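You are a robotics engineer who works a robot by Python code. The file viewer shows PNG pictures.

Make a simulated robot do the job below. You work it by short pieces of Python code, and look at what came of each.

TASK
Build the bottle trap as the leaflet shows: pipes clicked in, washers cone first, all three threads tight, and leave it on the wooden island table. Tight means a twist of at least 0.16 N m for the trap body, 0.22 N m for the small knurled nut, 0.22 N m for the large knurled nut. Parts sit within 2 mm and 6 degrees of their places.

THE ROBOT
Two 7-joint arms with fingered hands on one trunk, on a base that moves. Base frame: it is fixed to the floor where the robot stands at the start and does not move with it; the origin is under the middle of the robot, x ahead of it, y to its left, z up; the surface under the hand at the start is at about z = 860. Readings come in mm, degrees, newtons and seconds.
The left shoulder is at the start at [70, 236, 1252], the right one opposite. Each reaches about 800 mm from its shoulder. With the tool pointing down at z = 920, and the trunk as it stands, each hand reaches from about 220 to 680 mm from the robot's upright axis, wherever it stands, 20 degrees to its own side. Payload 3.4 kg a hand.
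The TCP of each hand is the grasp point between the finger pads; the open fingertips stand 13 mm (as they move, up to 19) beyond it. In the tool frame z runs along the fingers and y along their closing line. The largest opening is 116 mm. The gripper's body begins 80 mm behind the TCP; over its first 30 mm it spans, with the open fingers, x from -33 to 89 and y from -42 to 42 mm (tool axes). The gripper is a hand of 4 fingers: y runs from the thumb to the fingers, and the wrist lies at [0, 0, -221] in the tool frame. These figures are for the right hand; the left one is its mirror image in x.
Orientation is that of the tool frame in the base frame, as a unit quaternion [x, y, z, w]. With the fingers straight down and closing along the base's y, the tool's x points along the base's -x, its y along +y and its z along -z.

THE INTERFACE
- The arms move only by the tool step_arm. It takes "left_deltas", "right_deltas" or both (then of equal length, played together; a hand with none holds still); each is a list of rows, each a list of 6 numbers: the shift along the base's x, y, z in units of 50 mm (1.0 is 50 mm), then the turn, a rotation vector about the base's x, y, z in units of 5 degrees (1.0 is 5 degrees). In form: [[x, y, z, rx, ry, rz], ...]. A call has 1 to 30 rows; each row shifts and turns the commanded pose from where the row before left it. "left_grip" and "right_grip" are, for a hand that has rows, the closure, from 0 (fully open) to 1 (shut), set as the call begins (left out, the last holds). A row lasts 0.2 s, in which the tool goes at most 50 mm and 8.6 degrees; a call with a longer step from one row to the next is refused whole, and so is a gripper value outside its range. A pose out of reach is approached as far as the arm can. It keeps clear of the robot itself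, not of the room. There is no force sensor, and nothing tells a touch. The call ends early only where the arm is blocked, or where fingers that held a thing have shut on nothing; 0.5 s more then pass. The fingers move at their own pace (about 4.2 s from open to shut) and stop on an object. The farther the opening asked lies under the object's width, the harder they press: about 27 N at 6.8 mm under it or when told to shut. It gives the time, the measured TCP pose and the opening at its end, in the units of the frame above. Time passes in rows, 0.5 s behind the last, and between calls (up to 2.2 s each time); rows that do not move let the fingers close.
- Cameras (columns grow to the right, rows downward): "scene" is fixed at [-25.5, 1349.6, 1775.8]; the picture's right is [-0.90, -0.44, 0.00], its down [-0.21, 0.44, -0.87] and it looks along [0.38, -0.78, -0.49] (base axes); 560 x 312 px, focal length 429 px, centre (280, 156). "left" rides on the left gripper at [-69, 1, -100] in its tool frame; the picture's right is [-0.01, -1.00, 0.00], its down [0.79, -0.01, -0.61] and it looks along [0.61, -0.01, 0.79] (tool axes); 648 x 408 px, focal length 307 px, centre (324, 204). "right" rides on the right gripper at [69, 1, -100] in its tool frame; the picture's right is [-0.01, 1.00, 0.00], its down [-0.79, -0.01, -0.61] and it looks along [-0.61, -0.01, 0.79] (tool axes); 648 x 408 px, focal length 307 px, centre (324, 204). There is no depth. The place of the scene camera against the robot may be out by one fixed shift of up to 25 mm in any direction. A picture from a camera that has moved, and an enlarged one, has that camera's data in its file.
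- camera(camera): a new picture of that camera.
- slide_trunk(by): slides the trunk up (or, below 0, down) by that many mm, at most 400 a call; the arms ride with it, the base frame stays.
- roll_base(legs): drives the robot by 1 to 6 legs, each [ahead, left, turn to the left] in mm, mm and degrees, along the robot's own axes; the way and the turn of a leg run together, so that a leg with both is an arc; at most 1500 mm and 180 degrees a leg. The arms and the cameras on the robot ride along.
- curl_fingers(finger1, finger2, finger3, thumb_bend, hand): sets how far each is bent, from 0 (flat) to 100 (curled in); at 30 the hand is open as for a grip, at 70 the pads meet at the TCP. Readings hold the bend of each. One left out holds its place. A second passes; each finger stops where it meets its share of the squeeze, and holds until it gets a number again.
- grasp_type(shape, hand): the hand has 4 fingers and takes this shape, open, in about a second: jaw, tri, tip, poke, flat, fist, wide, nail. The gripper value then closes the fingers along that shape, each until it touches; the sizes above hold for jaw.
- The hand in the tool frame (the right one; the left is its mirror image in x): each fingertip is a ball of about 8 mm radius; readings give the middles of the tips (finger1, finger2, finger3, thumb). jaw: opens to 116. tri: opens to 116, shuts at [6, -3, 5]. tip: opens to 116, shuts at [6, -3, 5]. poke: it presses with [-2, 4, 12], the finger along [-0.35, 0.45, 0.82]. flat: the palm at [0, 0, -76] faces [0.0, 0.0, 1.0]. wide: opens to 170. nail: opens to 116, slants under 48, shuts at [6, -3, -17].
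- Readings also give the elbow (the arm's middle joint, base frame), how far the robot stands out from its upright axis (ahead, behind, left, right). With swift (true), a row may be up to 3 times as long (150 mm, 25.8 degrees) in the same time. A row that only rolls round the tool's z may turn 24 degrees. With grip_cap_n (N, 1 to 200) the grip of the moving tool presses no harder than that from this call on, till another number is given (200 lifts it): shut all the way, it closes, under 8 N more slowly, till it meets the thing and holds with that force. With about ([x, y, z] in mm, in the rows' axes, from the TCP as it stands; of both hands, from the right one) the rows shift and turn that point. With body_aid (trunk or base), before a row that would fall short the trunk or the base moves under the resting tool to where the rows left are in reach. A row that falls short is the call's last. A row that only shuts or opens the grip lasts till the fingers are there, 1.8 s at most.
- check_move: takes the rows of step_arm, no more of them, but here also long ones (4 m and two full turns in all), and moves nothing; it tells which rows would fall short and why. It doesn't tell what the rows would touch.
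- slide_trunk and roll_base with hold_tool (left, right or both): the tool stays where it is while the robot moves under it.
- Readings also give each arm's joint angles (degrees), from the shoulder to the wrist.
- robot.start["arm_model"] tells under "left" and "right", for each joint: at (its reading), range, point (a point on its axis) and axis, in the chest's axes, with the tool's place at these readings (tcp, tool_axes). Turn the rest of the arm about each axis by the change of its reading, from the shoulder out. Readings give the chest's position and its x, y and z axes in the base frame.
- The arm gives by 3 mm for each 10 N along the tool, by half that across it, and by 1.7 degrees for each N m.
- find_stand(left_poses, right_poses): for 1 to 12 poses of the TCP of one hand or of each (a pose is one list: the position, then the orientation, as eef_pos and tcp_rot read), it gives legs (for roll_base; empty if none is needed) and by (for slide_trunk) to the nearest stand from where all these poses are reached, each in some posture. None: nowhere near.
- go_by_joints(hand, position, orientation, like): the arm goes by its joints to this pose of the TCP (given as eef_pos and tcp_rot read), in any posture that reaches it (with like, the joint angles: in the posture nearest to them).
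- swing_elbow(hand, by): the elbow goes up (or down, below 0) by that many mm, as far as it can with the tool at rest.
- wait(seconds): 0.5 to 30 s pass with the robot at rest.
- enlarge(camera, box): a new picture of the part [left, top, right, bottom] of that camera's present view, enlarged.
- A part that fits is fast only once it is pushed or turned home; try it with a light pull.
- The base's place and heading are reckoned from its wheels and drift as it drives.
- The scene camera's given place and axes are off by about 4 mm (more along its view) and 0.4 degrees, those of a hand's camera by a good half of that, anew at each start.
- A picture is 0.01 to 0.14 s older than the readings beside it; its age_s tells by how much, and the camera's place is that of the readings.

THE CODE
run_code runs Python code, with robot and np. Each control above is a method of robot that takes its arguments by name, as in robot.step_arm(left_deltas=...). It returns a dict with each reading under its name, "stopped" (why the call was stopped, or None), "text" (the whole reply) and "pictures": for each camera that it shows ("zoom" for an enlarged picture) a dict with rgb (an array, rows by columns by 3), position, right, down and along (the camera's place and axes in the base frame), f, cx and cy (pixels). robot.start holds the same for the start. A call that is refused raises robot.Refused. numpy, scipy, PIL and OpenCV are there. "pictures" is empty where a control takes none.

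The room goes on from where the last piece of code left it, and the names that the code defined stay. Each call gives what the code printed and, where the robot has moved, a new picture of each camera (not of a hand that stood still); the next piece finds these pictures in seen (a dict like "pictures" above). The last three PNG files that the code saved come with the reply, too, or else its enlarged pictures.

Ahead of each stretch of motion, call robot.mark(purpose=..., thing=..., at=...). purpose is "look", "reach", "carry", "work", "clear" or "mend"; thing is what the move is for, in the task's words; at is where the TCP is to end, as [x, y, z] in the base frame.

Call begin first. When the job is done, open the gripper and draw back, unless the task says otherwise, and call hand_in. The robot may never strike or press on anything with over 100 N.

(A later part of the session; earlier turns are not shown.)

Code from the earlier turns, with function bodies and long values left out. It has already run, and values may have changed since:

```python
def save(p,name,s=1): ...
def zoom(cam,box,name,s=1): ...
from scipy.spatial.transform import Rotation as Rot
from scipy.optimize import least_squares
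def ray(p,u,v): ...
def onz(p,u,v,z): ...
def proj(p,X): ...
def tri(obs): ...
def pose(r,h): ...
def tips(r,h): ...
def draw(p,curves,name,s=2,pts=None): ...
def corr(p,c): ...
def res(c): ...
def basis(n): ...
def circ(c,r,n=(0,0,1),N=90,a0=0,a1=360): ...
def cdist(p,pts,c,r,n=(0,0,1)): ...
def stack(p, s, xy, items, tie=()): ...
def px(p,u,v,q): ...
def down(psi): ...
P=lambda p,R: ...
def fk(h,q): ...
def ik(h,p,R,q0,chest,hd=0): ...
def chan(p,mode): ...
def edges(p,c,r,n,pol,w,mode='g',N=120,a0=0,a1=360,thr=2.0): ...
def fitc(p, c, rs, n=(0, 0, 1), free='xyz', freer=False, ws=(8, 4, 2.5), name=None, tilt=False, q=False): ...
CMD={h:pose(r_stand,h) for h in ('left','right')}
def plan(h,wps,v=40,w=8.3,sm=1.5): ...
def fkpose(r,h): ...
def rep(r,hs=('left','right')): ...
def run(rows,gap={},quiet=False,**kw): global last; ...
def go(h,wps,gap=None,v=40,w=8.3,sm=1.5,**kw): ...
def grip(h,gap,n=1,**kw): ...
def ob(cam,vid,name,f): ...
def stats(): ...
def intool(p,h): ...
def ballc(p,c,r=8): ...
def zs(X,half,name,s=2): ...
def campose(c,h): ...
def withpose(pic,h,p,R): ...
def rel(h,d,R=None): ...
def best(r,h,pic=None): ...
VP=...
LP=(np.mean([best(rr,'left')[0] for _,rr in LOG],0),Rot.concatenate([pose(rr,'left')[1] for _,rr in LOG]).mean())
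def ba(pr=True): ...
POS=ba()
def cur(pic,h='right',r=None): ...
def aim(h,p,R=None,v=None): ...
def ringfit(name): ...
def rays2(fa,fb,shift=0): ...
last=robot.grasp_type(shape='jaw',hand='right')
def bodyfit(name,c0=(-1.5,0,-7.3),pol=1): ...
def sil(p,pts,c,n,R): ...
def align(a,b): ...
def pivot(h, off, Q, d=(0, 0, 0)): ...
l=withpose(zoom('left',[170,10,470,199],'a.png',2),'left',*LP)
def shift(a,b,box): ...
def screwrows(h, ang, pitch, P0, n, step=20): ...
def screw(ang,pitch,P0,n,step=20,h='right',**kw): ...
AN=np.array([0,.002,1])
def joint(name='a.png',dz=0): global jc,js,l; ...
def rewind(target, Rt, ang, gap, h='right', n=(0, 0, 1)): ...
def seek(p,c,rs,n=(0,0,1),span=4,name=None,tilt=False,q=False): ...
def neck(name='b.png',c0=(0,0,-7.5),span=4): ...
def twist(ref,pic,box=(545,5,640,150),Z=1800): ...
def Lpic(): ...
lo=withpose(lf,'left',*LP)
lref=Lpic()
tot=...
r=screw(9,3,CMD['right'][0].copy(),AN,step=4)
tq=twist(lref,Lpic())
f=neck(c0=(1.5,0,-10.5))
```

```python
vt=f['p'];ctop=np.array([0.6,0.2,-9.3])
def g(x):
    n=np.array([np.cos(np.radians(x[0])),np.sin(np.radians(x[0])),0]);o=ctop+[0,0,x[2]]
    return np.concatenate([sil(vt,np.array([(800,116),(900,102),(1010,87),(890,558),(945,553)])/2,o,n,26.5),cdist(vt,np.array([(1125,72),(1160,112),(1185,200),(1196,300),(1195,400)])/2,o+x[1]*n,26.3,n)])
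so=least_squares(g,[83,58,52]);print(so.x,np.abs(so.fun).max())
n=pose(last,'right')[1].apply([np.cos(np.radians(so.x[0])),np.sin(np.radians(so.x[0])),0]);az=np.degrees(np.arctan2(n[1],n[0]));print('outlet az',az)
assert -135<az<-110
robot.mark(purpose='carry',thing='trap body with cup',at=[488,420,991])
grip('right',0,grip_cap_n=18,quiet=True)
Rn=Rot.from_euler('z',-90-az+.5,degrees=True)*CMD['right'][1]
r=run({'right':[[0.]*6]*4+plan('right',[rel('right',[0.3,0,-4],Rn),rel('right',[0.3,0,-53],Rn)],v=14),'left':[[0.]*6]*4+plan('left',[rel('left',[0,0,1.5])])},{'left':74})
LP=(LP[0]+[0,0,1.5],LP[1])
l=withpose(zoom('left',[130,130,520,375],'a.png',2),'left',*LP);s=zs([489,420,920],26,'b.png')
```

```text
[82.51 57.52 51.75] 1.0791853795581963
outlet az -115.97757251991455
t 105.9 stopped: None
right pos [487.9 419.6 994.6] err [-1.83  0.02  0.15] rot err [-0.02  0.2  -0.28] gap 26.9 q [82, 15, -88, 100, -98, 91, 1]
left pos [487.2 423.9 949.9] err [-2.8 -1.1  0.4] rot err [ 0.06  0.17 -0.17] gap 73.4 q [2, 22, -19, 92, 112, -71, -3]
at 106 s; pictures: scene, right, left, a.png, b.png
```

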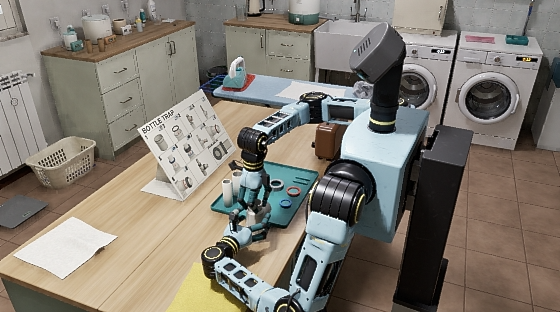

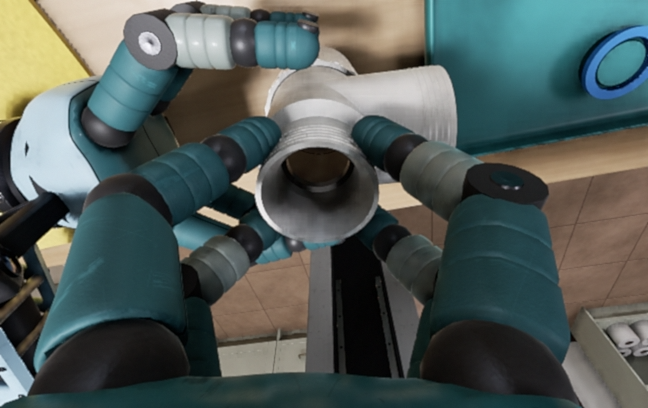

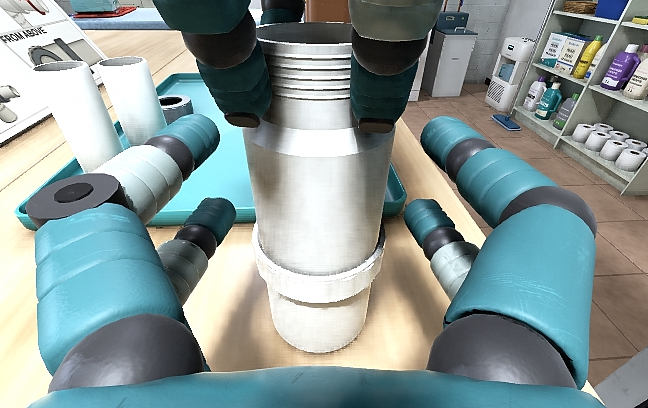

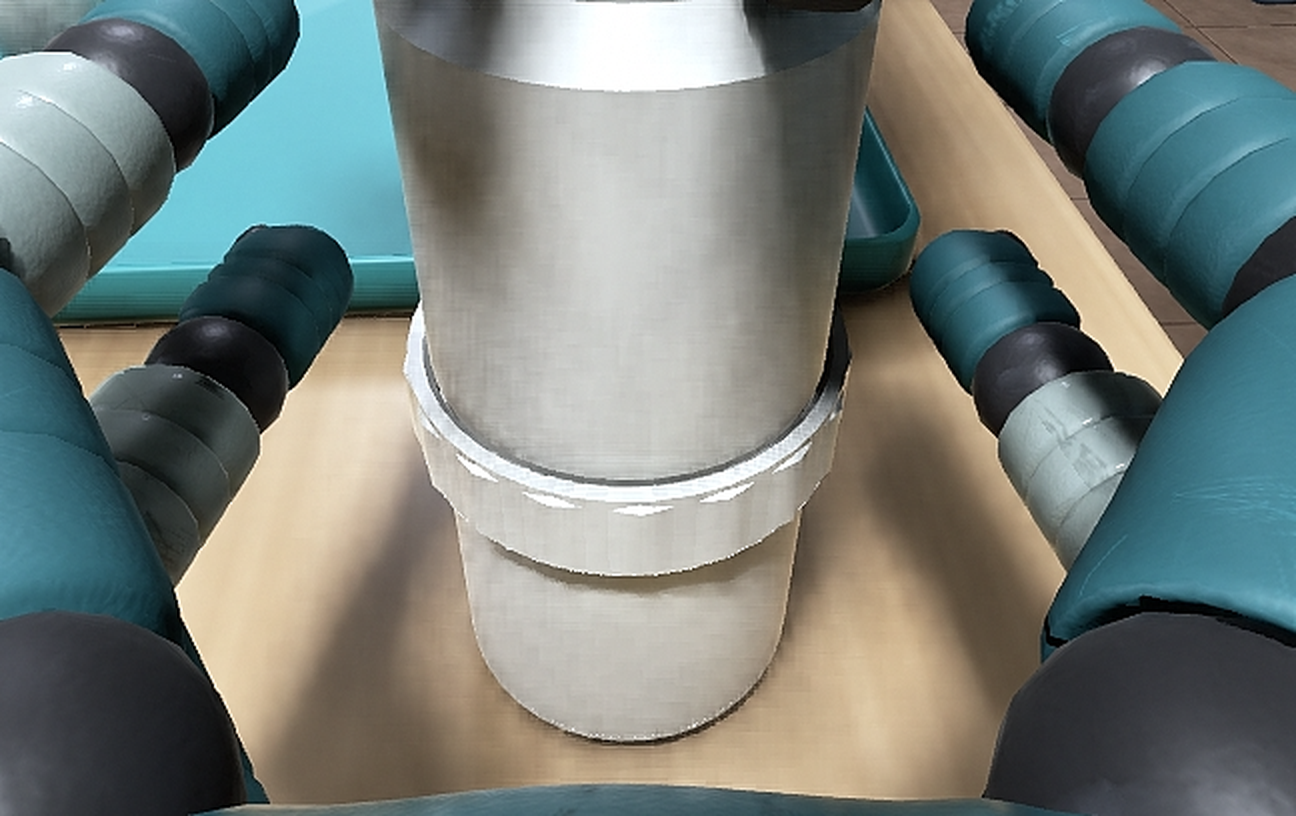

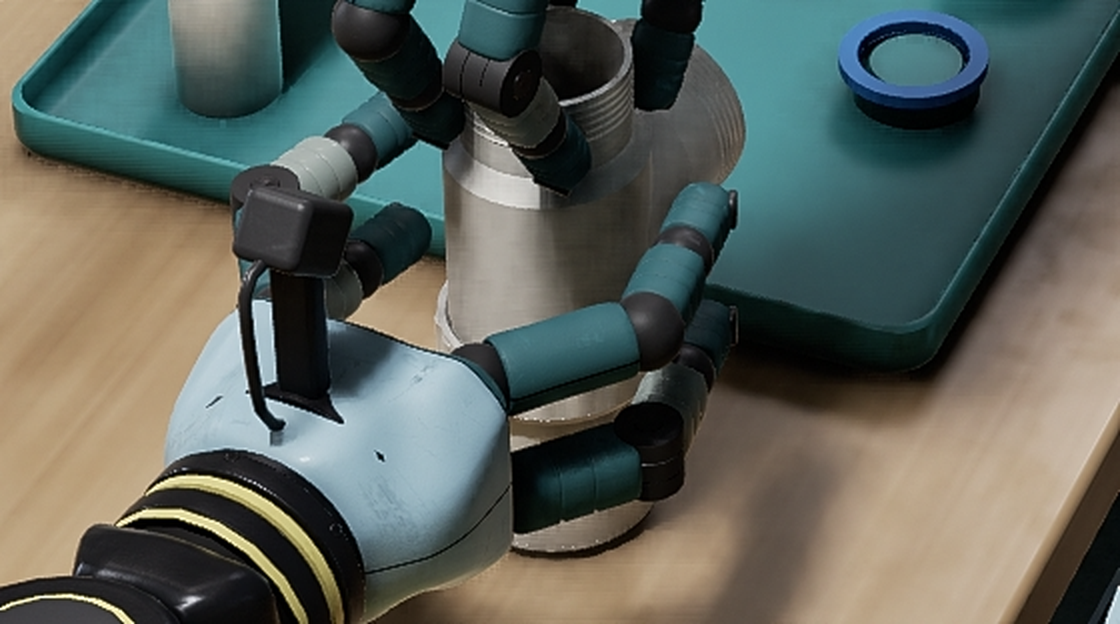

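```python
def shoulder(c0,name='a.png'):
    l=withpose(zoom('left',[190,20,450,360],name,2),'left',*LP)
    return fitc(l,c0,[(26.6,0,1,'b',65,115)],free='z',ws=(8,4,3))['c'],l
c1,la=shoulder([488.9,419.6,977])
r=go('right',[rel('right',[0,0,-4])],v=2)
c2,lb=shoulder(c1-[0,0,2]);print(c2-c1)
s=zs([489,420,890],14,'b.png')
```

```text
c [488.9  419.6  976.02] r [26.6]  pts [120] med 0.27
t 107.4 stopped: None
right pos [488.2 419.  992.3] err [-1.53 -0.58  1.85] rot err [ 0.08  0.07 -0.28] gap 26.1 q [82, 15, -88, 100, -98, 91, 1]
c [488.9  419.6  974.64] r [26.6]  pts [120] med 0.26
[ 0.    0.   -1.38]
at 107 s; pictures: scene, a.png, b.png
```

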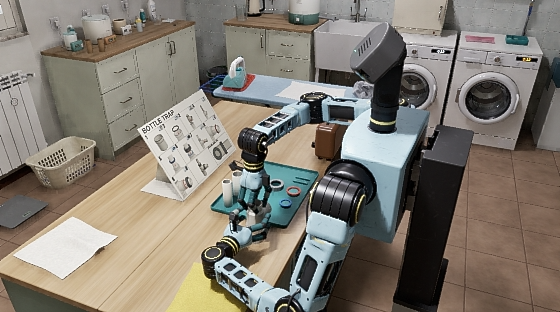

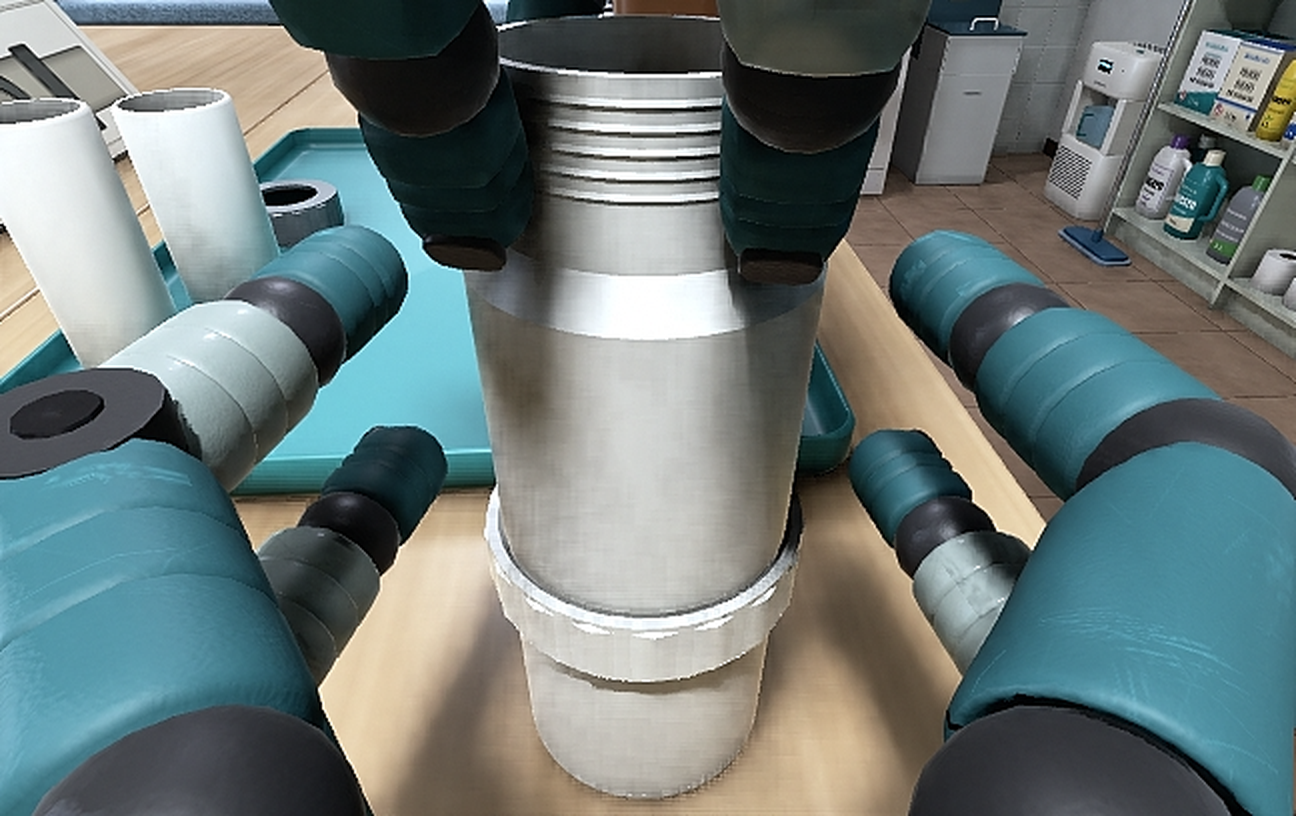

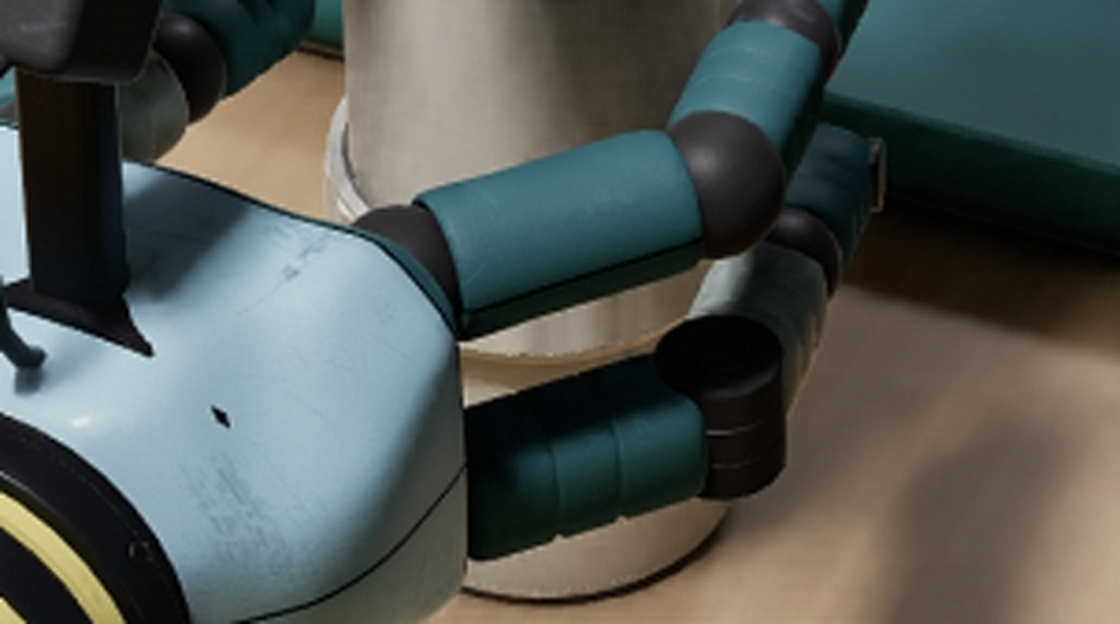

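```python
robot.mark(purpose='reach',thing='trap body',at=[489,424,951])
r=run({'left':plan('left',[rel('left',[0,0,1])])+[[0.]*6]*6,'right':plan('right',[rel('right',[0,0,1])])},{'left':0});print(r['left_fingertips']);LP=(LP[0]+[0,0,1],LP[1])
robot.mark(purpose='reach',thing='inlet pipe',at=[662,307,933])
r=run({'right':[[0.]*6]*3+plan('right',[rel('right',[0,0,42])+(20,)],v=25)},{'right':44},quiet=True)
v=cur(zoom('right',[190,40,450,204],'a.png',2));VP[('right','F')]=best(r,'right',v)
fn=ob('right','F','neck',seek(v,[488.8,419.6,1003.5],[(22.3,0,0,'r'),(20.4,0,0,'r')],name='a.png'));vF=v
r=go('right',[([560,375,1040],down(175)),([663.5,307.3,1025],down(180)),([663.5,307.3,1000],None,20)],gap=30,v=36)
v=cur(zoom('right',[190,40,450,204],'b.png',2));VP[('right','G')]=best(r,'right',v);print(VP[('right','G')][0])
fp=ob('right','G','p1',seek(v,POS['p1'],[(15.5,0,1,'r'),(13.7,0,-1,'r')],name='b.png'))
l=withpose(zoom('left',[200,5,440,156],'c.png',2),'left',*LP)
fnl=seek(l,fn['c'],[(22.3,0,0,'r',180,360),(20.4,0,-1,'r')],name='c.png')
```

```text
t 109.4 stopped: None
left pos [488.  422.5 952.2] err [-2.  -2.5  1.7] rot err [0.17 0.17 0.06] gap 48.1 q [2, 22, -19, 92, 112, -71, -3]
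right pos [487.8 418.9 992.5] err [-1.93 -0.68  1.05] rot err [-0.04 -0.03 -0.51] gap 26.0 q [82, 15, -88, 100, -98, 91, 1]
[[-19.4, 32.3, 5.5], [19.2, 31.7, 3.5], [19.0, -32.0, 4.5], [-19.0, -31.3, 3.6]]
c [ 490.19  419.59 1004.24] r [22.3 20.4]  pts [114, 119] med 0.24
t 114.3 stopped: None
right pos [ 662.4  308.9 1002.2] err [-1.1  1.6  2.2] rot err [-0.11  0.11  0.  ] gap 29.2 q [84, 16, -86, 61, -96, 90, -46]
[ 662.3   307.51 1001.74]
c [661.99 306.96 965.21] r [15.5 13.7]  pts [87, 120] med 0.24
c [ 489.45  420.74 1001.79] r [22.3 20.4]  pts [117, 100] med 0.26
at 114 s; pictures: scene, right, left, a.png, b.png, c.png
```

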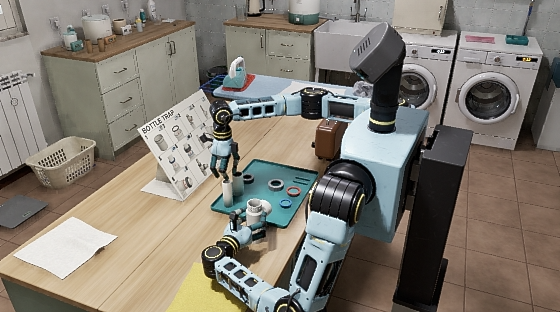

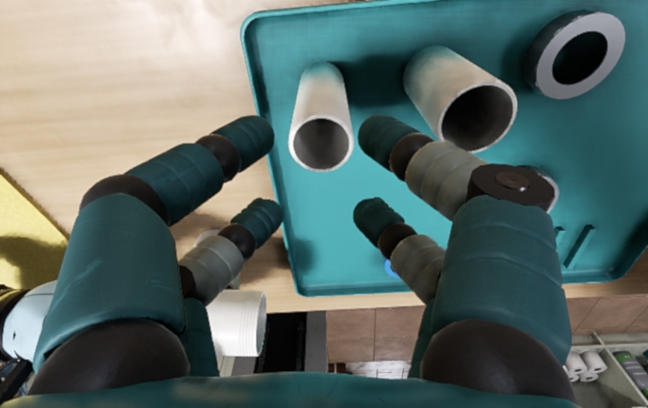

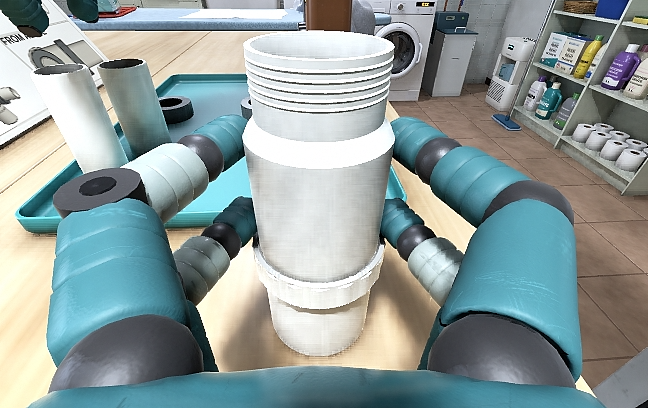

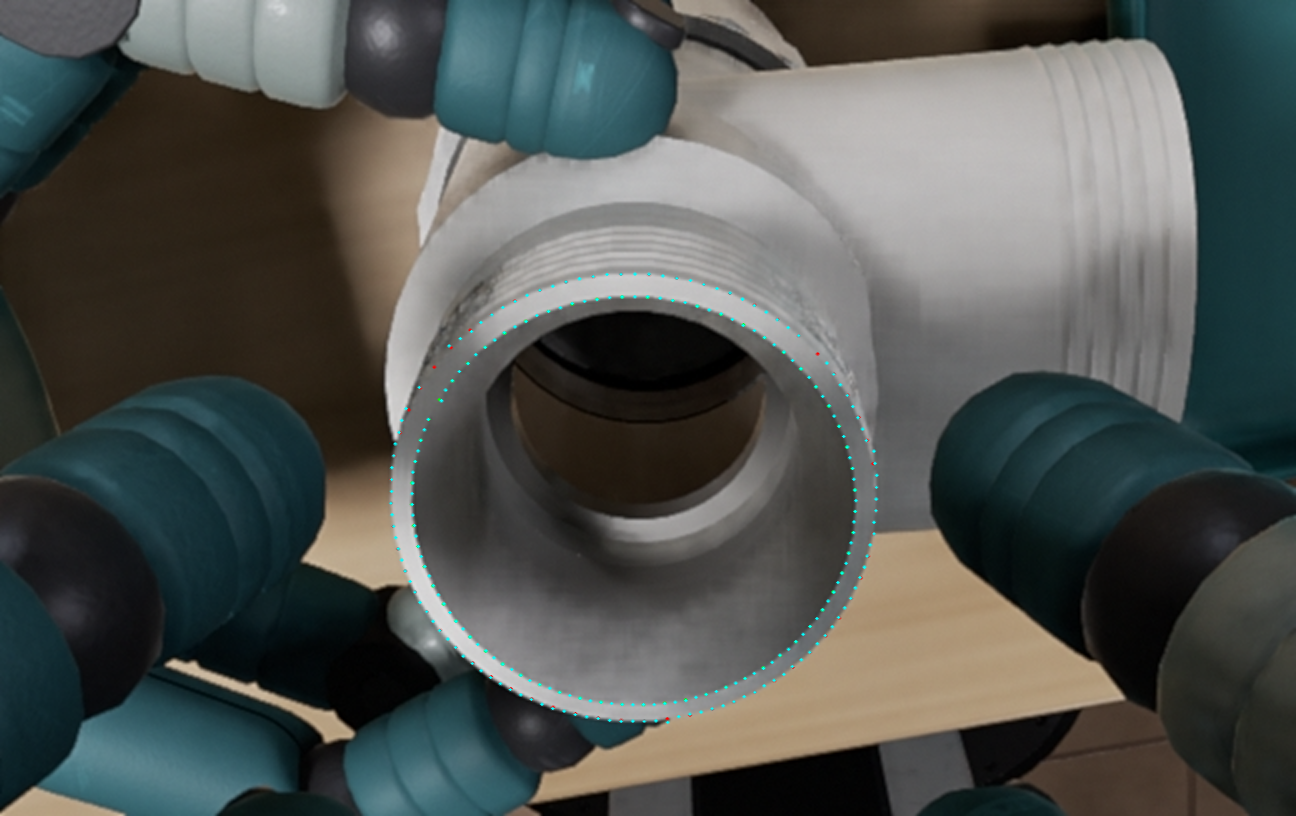

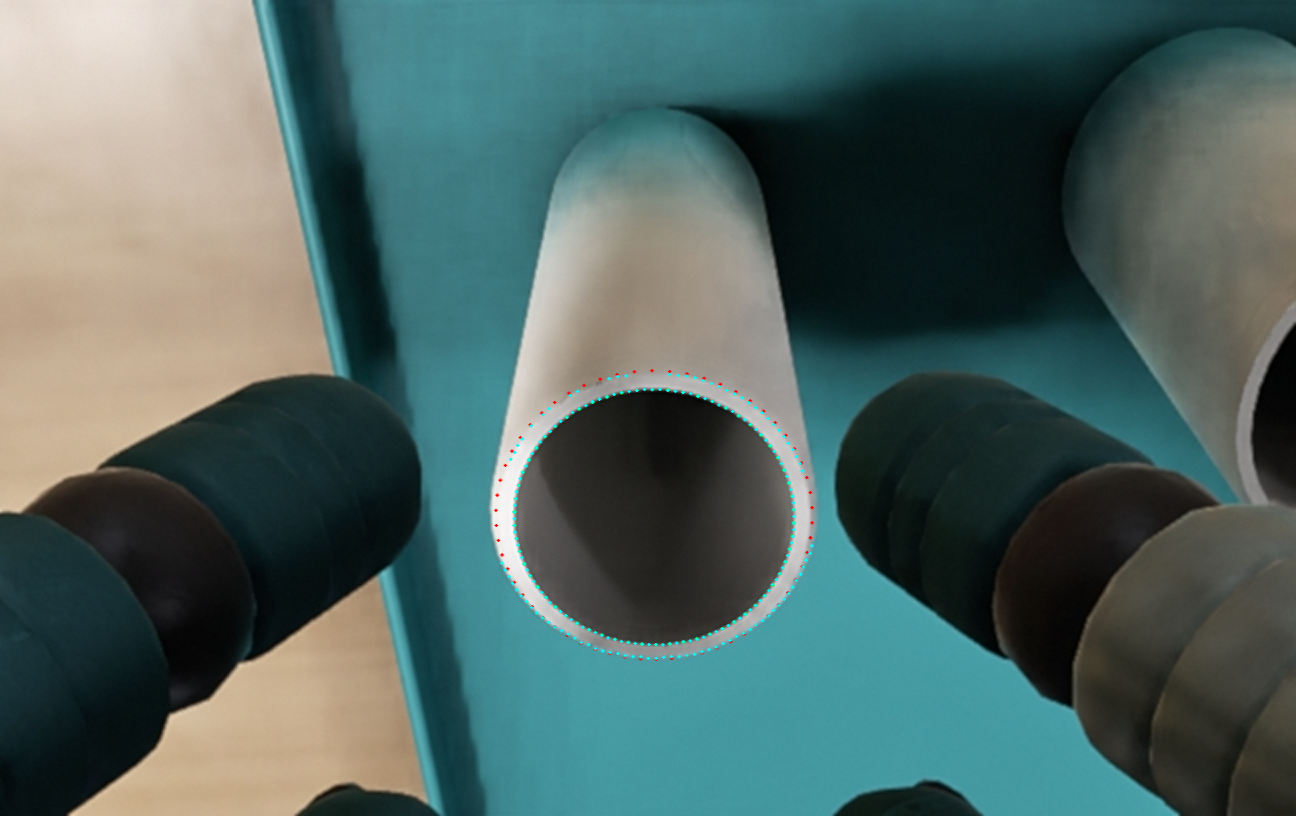

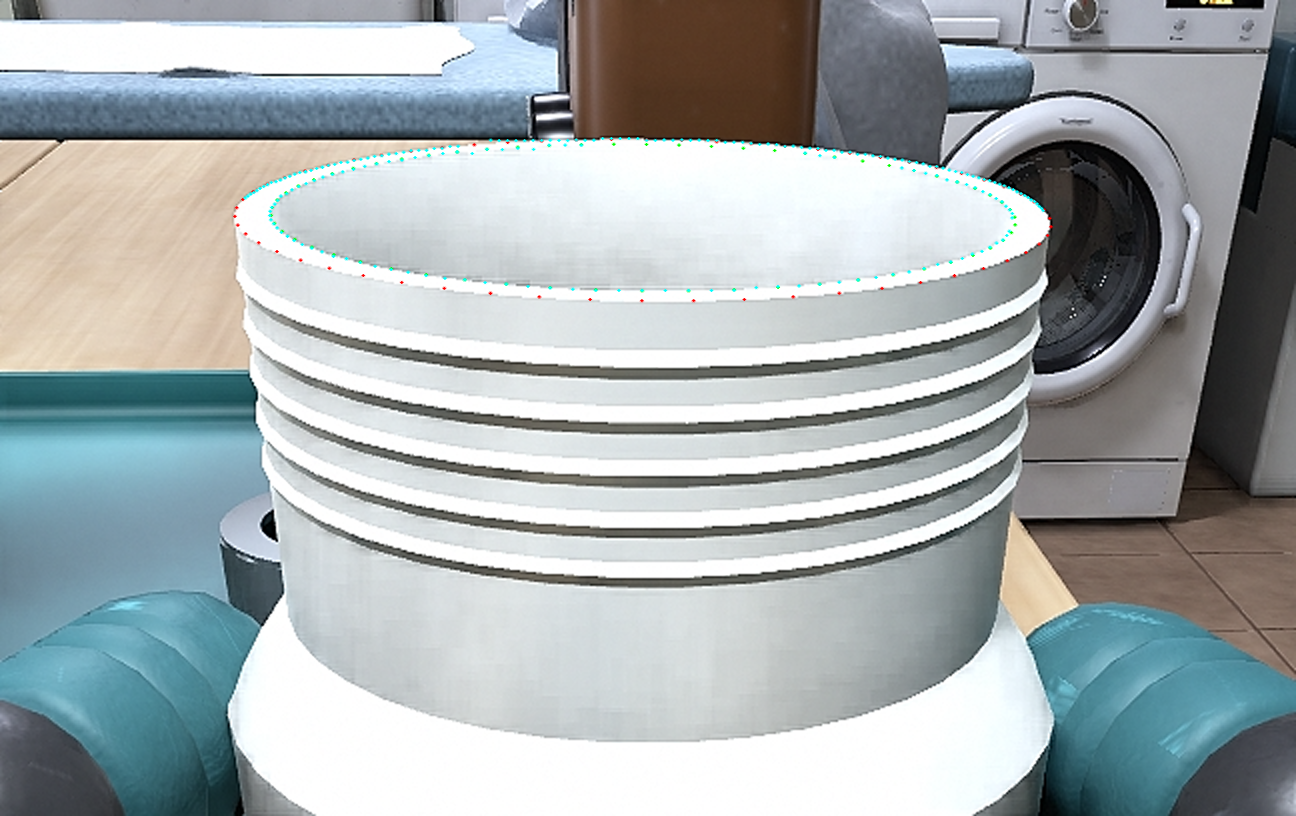

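```python
for nm,pts in (('hole',[(511,385),(765,395),(640,517),(560,487),(720,487)]),('outer',[(486,400),(791,405),(640,541),(540,505),(740,505)]),('cone',[(640,565),(740,532)])):
    so=least_squares(lambda x:cdist(vF,np.array(pts)/2,fn['c']-[0,0,x[0]],x[1]),[25,16]);print(nm,so.x,so.fun)
r=go('right',[aim('right',[662,307,933])],v=18)
r=grip('right',0,grip_cap_n=12);print(r['right_fingertips'],r['right_bend'])
vp=intool(zoom('right',[130,45,510,285],'a.png',2),'right')
```

```text
hole [28.65 13.6 ] [-0.12 -0.06 -0.74  0.75  0.16]
outer [27.73 16.29] [ 0.39 -0.36 -0.05  0.3  -0.29]
cone [23.99 17.36] [ 0. -0.]
t 115.9 stopped: None
right pos [661.2 307.8 932.8] err [-1.64  1.56  1.67] rot err [-0.11  0.11  0.  ] gap 29.2 q [78, 14, -88, 58, -99, 83, -47]
t 117.4 stopped: None
right pos [661.1 307.9 932.7] err [-1.74  1.66  1.57] rot err [-0.11  0.11  0.  ] gap 5.1 q [78, 15, -88, 58, -99, 83, -47]
[[19.7, 11.9, 2.8], [-19.2, 11.2, 4.6], [-19.8, -9.9, 4.4], [20.3, -8.2, 4.2]] [68.0, 68.0, 69.0, 71.0]
at 117 s; pictures: scene, right, left, a.png
```

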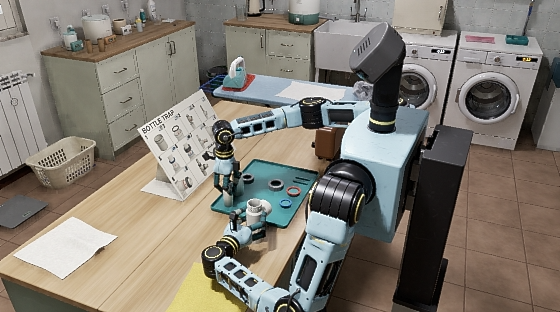

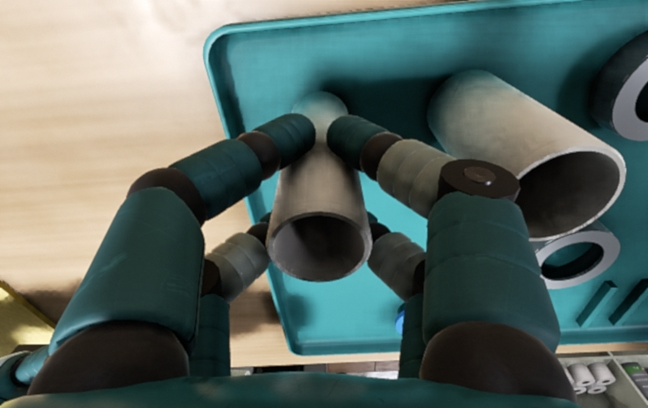

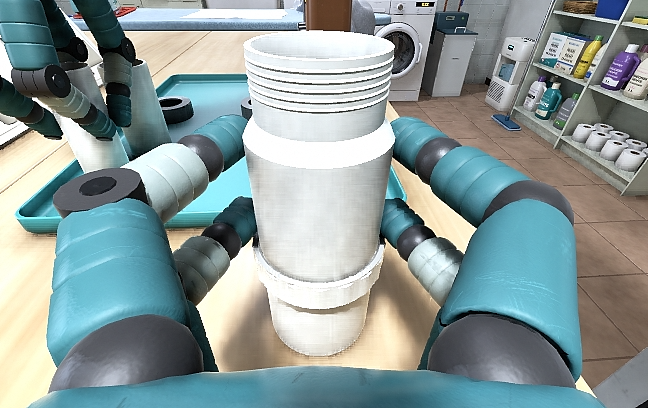

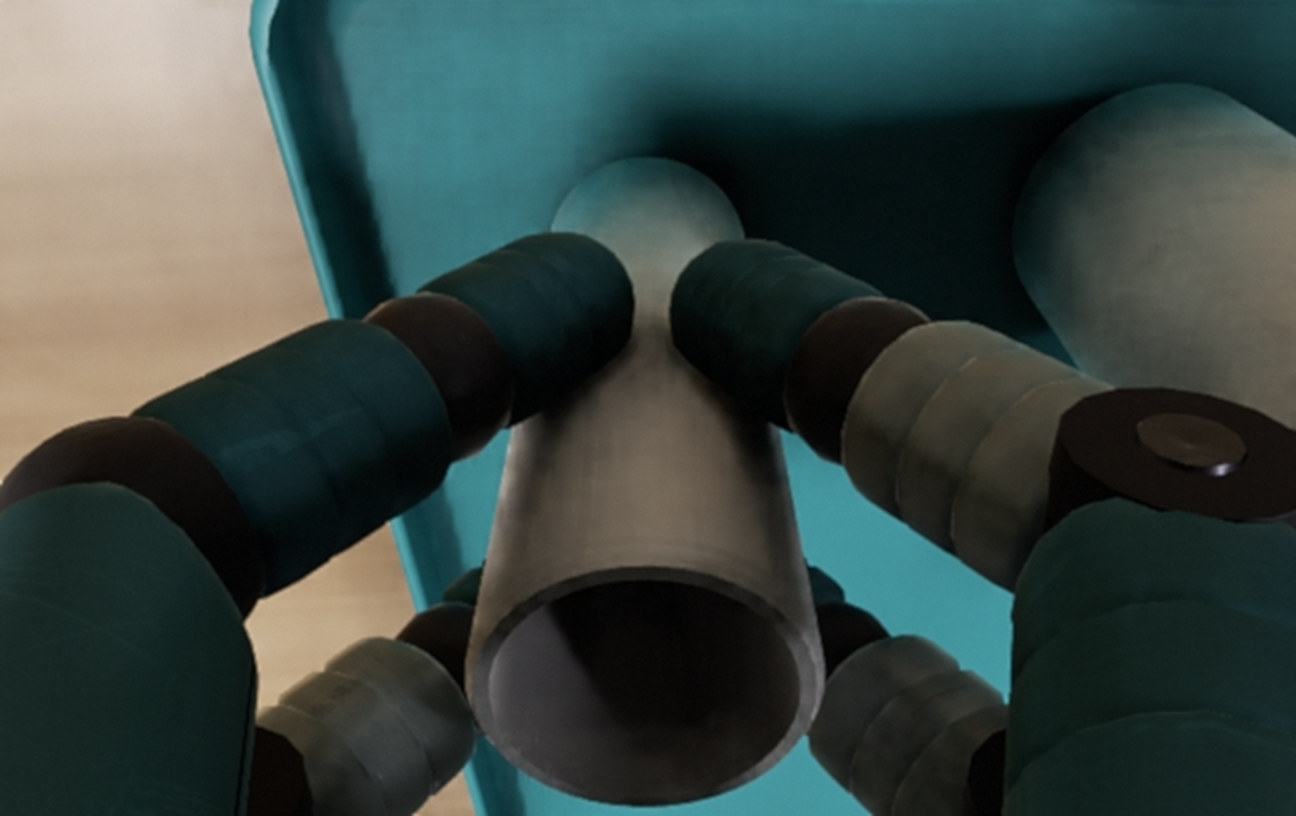

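```python
def pipefit(name,c0,Ro=15.5,Ri=13.7,Rc=16,Ln=99):
    v=intool(zoom('right',[130,55,510,295],name,2),'right')
    return seek(v,c0,[(Ro,0,0,'r'),(Ri,0,0,'r'),(Rc,Ln,0,'r',-60,60)],name=name,tilt=True,span=3)
fp=pipefit('a.png',[0,1,-33])
robot.mark(purpose='carry',thing='inlet pipe',at=[489,420,1042])
r=go('right',[rel('right',[0,0,50])+(25,),([620,335,1085],None),([500,414,1105],None),([491,420,1098],None),([491,420,1076],None,10)],v=38)
fp=pipefit('a.png',fp['c'])
v=cur(zoom('right',[260,45,380,121],'b.png',2));bp=best(r,'right',v)
l=withpose(zoom('left',[200,0,440,151],'c.png',2),'left',*LP)
print('bottom',bp[0]+bp[1].apply(fp['c']+100*fp['n']),(-bp[1].apply(fp['n'])).round(3).tolist())
fn2=seek(v,[489.5,420,1003],[(22.3,0,0,'r',-90,90),(20.4,0,0,'r',-90,90)],name='b.png',span=3)
```

```text
c [ -0.56   1.13 -34.82] r [15.5 13.7 16. ] ('n', [-0.001, 0.006, 1.0]) pts [68, 109, 60] med 0.57
t 120.4 stopped: None
right pos [ 488.5  420.8 1077.4] err [-2.5  0.8  1.4] rot err [-0.11  0.11  0.  ] gap 3.9 q [90, 14, -82, 99, -89, 98, -6]
c [ -0.15   0.5  -35.05] r [15.5 13.7 16. ] ('n', [0.007, 0.004, 1.0]) pts [91, 99, 120] med 0.25
bottom [ 488.61  418.33 1011.93] [-0.006, 0.006, 1.0]
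c [ 489.7   420.02 1004.53] r [22.3 20.4]  pts [112, 120] med 0.25
at 120 s; pictures: scene, right, left, a.png, c.png, b.png
```

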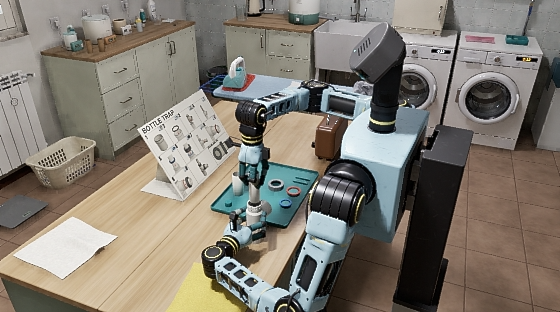

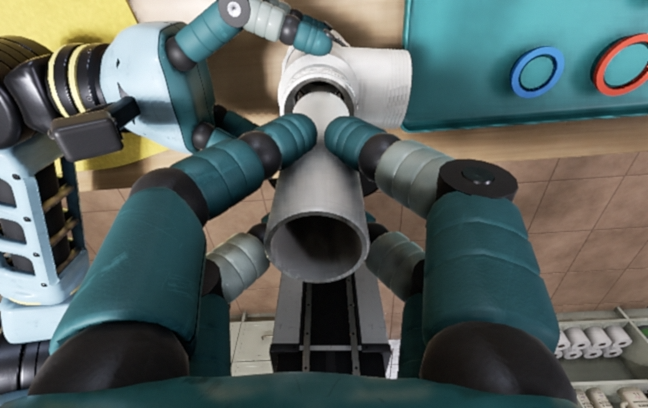

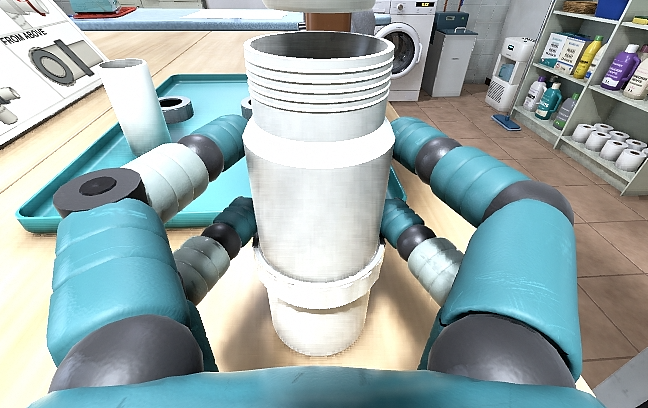

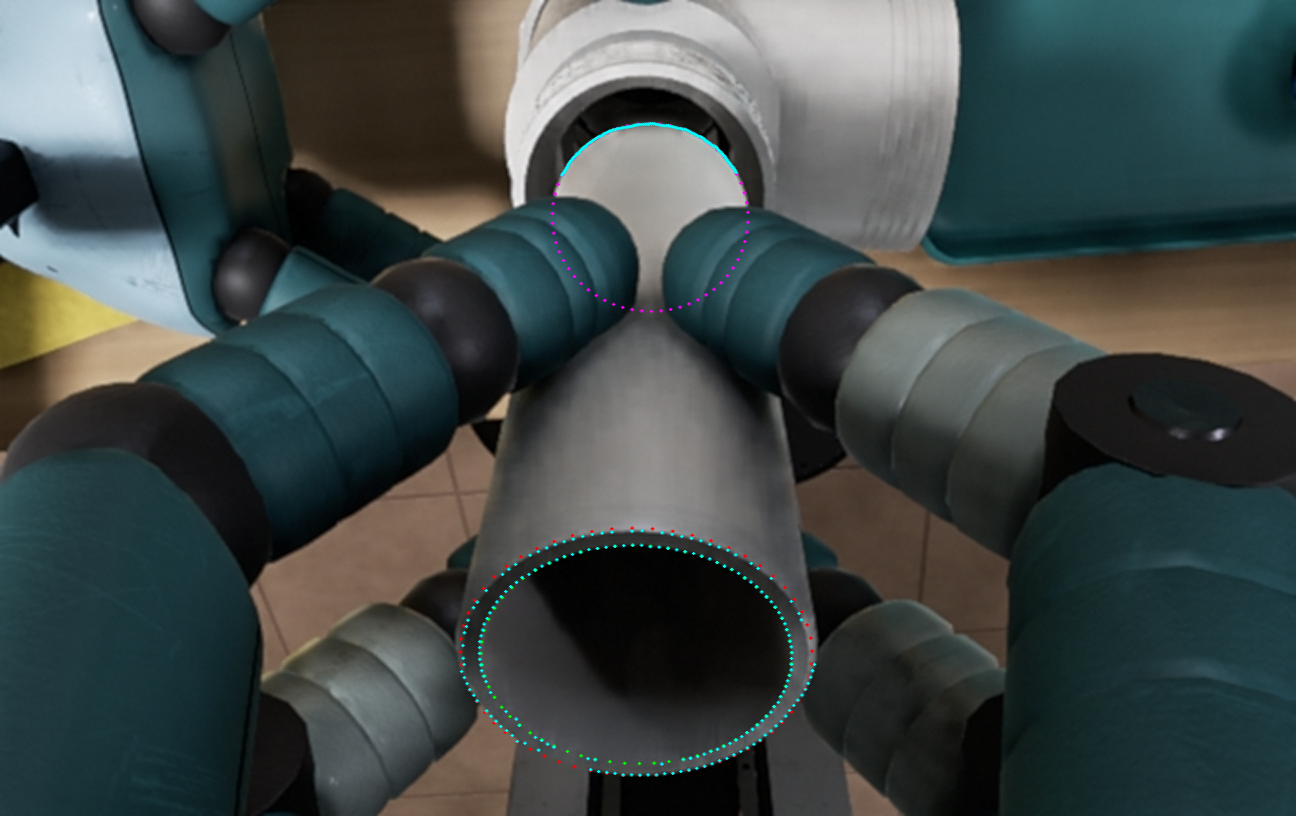

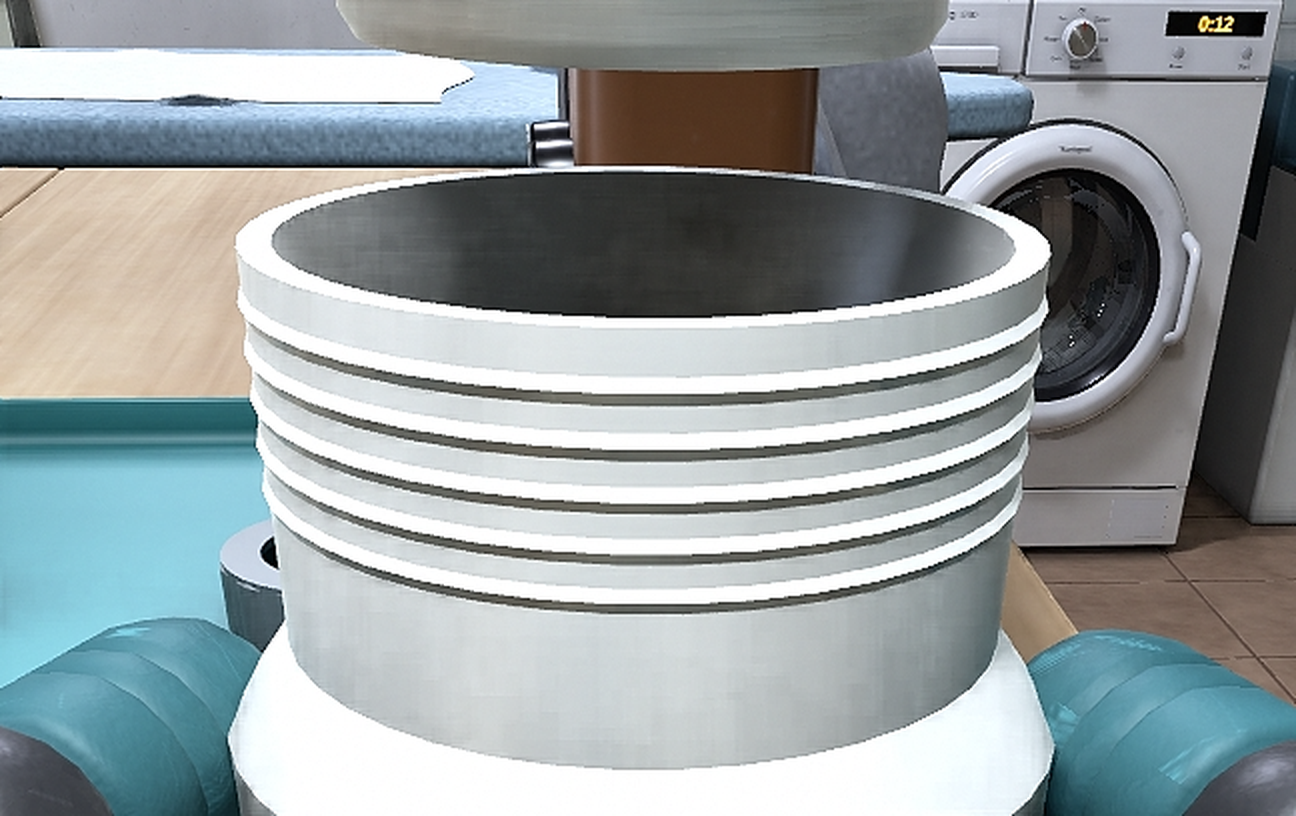

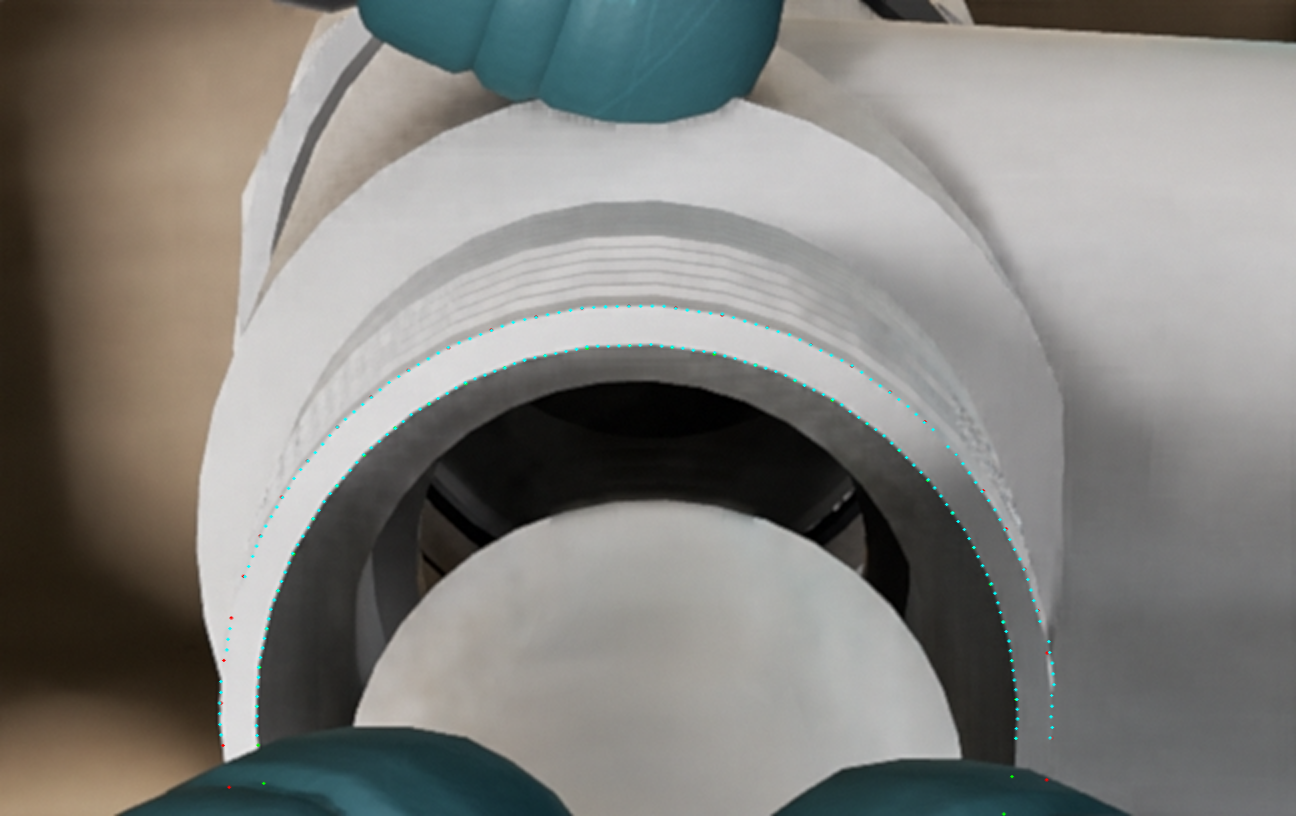

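```python
robot.mark(purpose='work',thing='inlet pipe',at=[489,420,1040])
nk=bp[1].inv().apply(fn2['c']-bp[0]);print(nk)
def inlet(dz):
    global nk,fp
    v=intool(zoom('right',[190,60,450,290],'a.png',2),'right')
    fp=seek(v,fp['c'],[(15.5,0,0,'r'),(13.7,0,0,'r')],span=2,q=True)
    v2=intool(zoom('right',[245,55,395,150],'b.png',2),'right')
    f=seek(v2,nk+[0,0,dz],[(22.3,0,0,'r',-50,50),(20.4,0,0,'r',-45,45)],span=3,q=True)
    f=fitc(v2,[-.7,f['c'][1],f['c'][2]+(f['c'][0]+.7)*3],[(22.3,0,0,'r',-50,50),(20.4,0,0,'r',-45,45)],free='yz',ws=(4,3,2),name='b.png',q=True);nk=f['c']
    print('pipe top',fp['c'],'neck',nk,'out',nk[2]-fp['c'][2],'cmd z',CMD['right'][0][2])
r=go('right',[rel('right',[0.3,1.2,-8]),rel('right',[0.3,1.2,-36])],v=6);inlet(-35)
```

```text
[ 1.62 -0.83 72.34]
t 122.3 stopped: None
right pos [ 488.8  420.5 1040.9] err [-2.5 -0.7  0.9] rot err [-0.11  0.11  0.  ] gap 3.9 q [87, 15, -85, 99, -93, 95, -6]
pipe top [ -0.13   0.43 -35.13] neck [-0.7   1.33 41.32] out 76.4428247825004 cmd z 1040.0
at 122 s; pictures: scene, right, a.png, b.png
```

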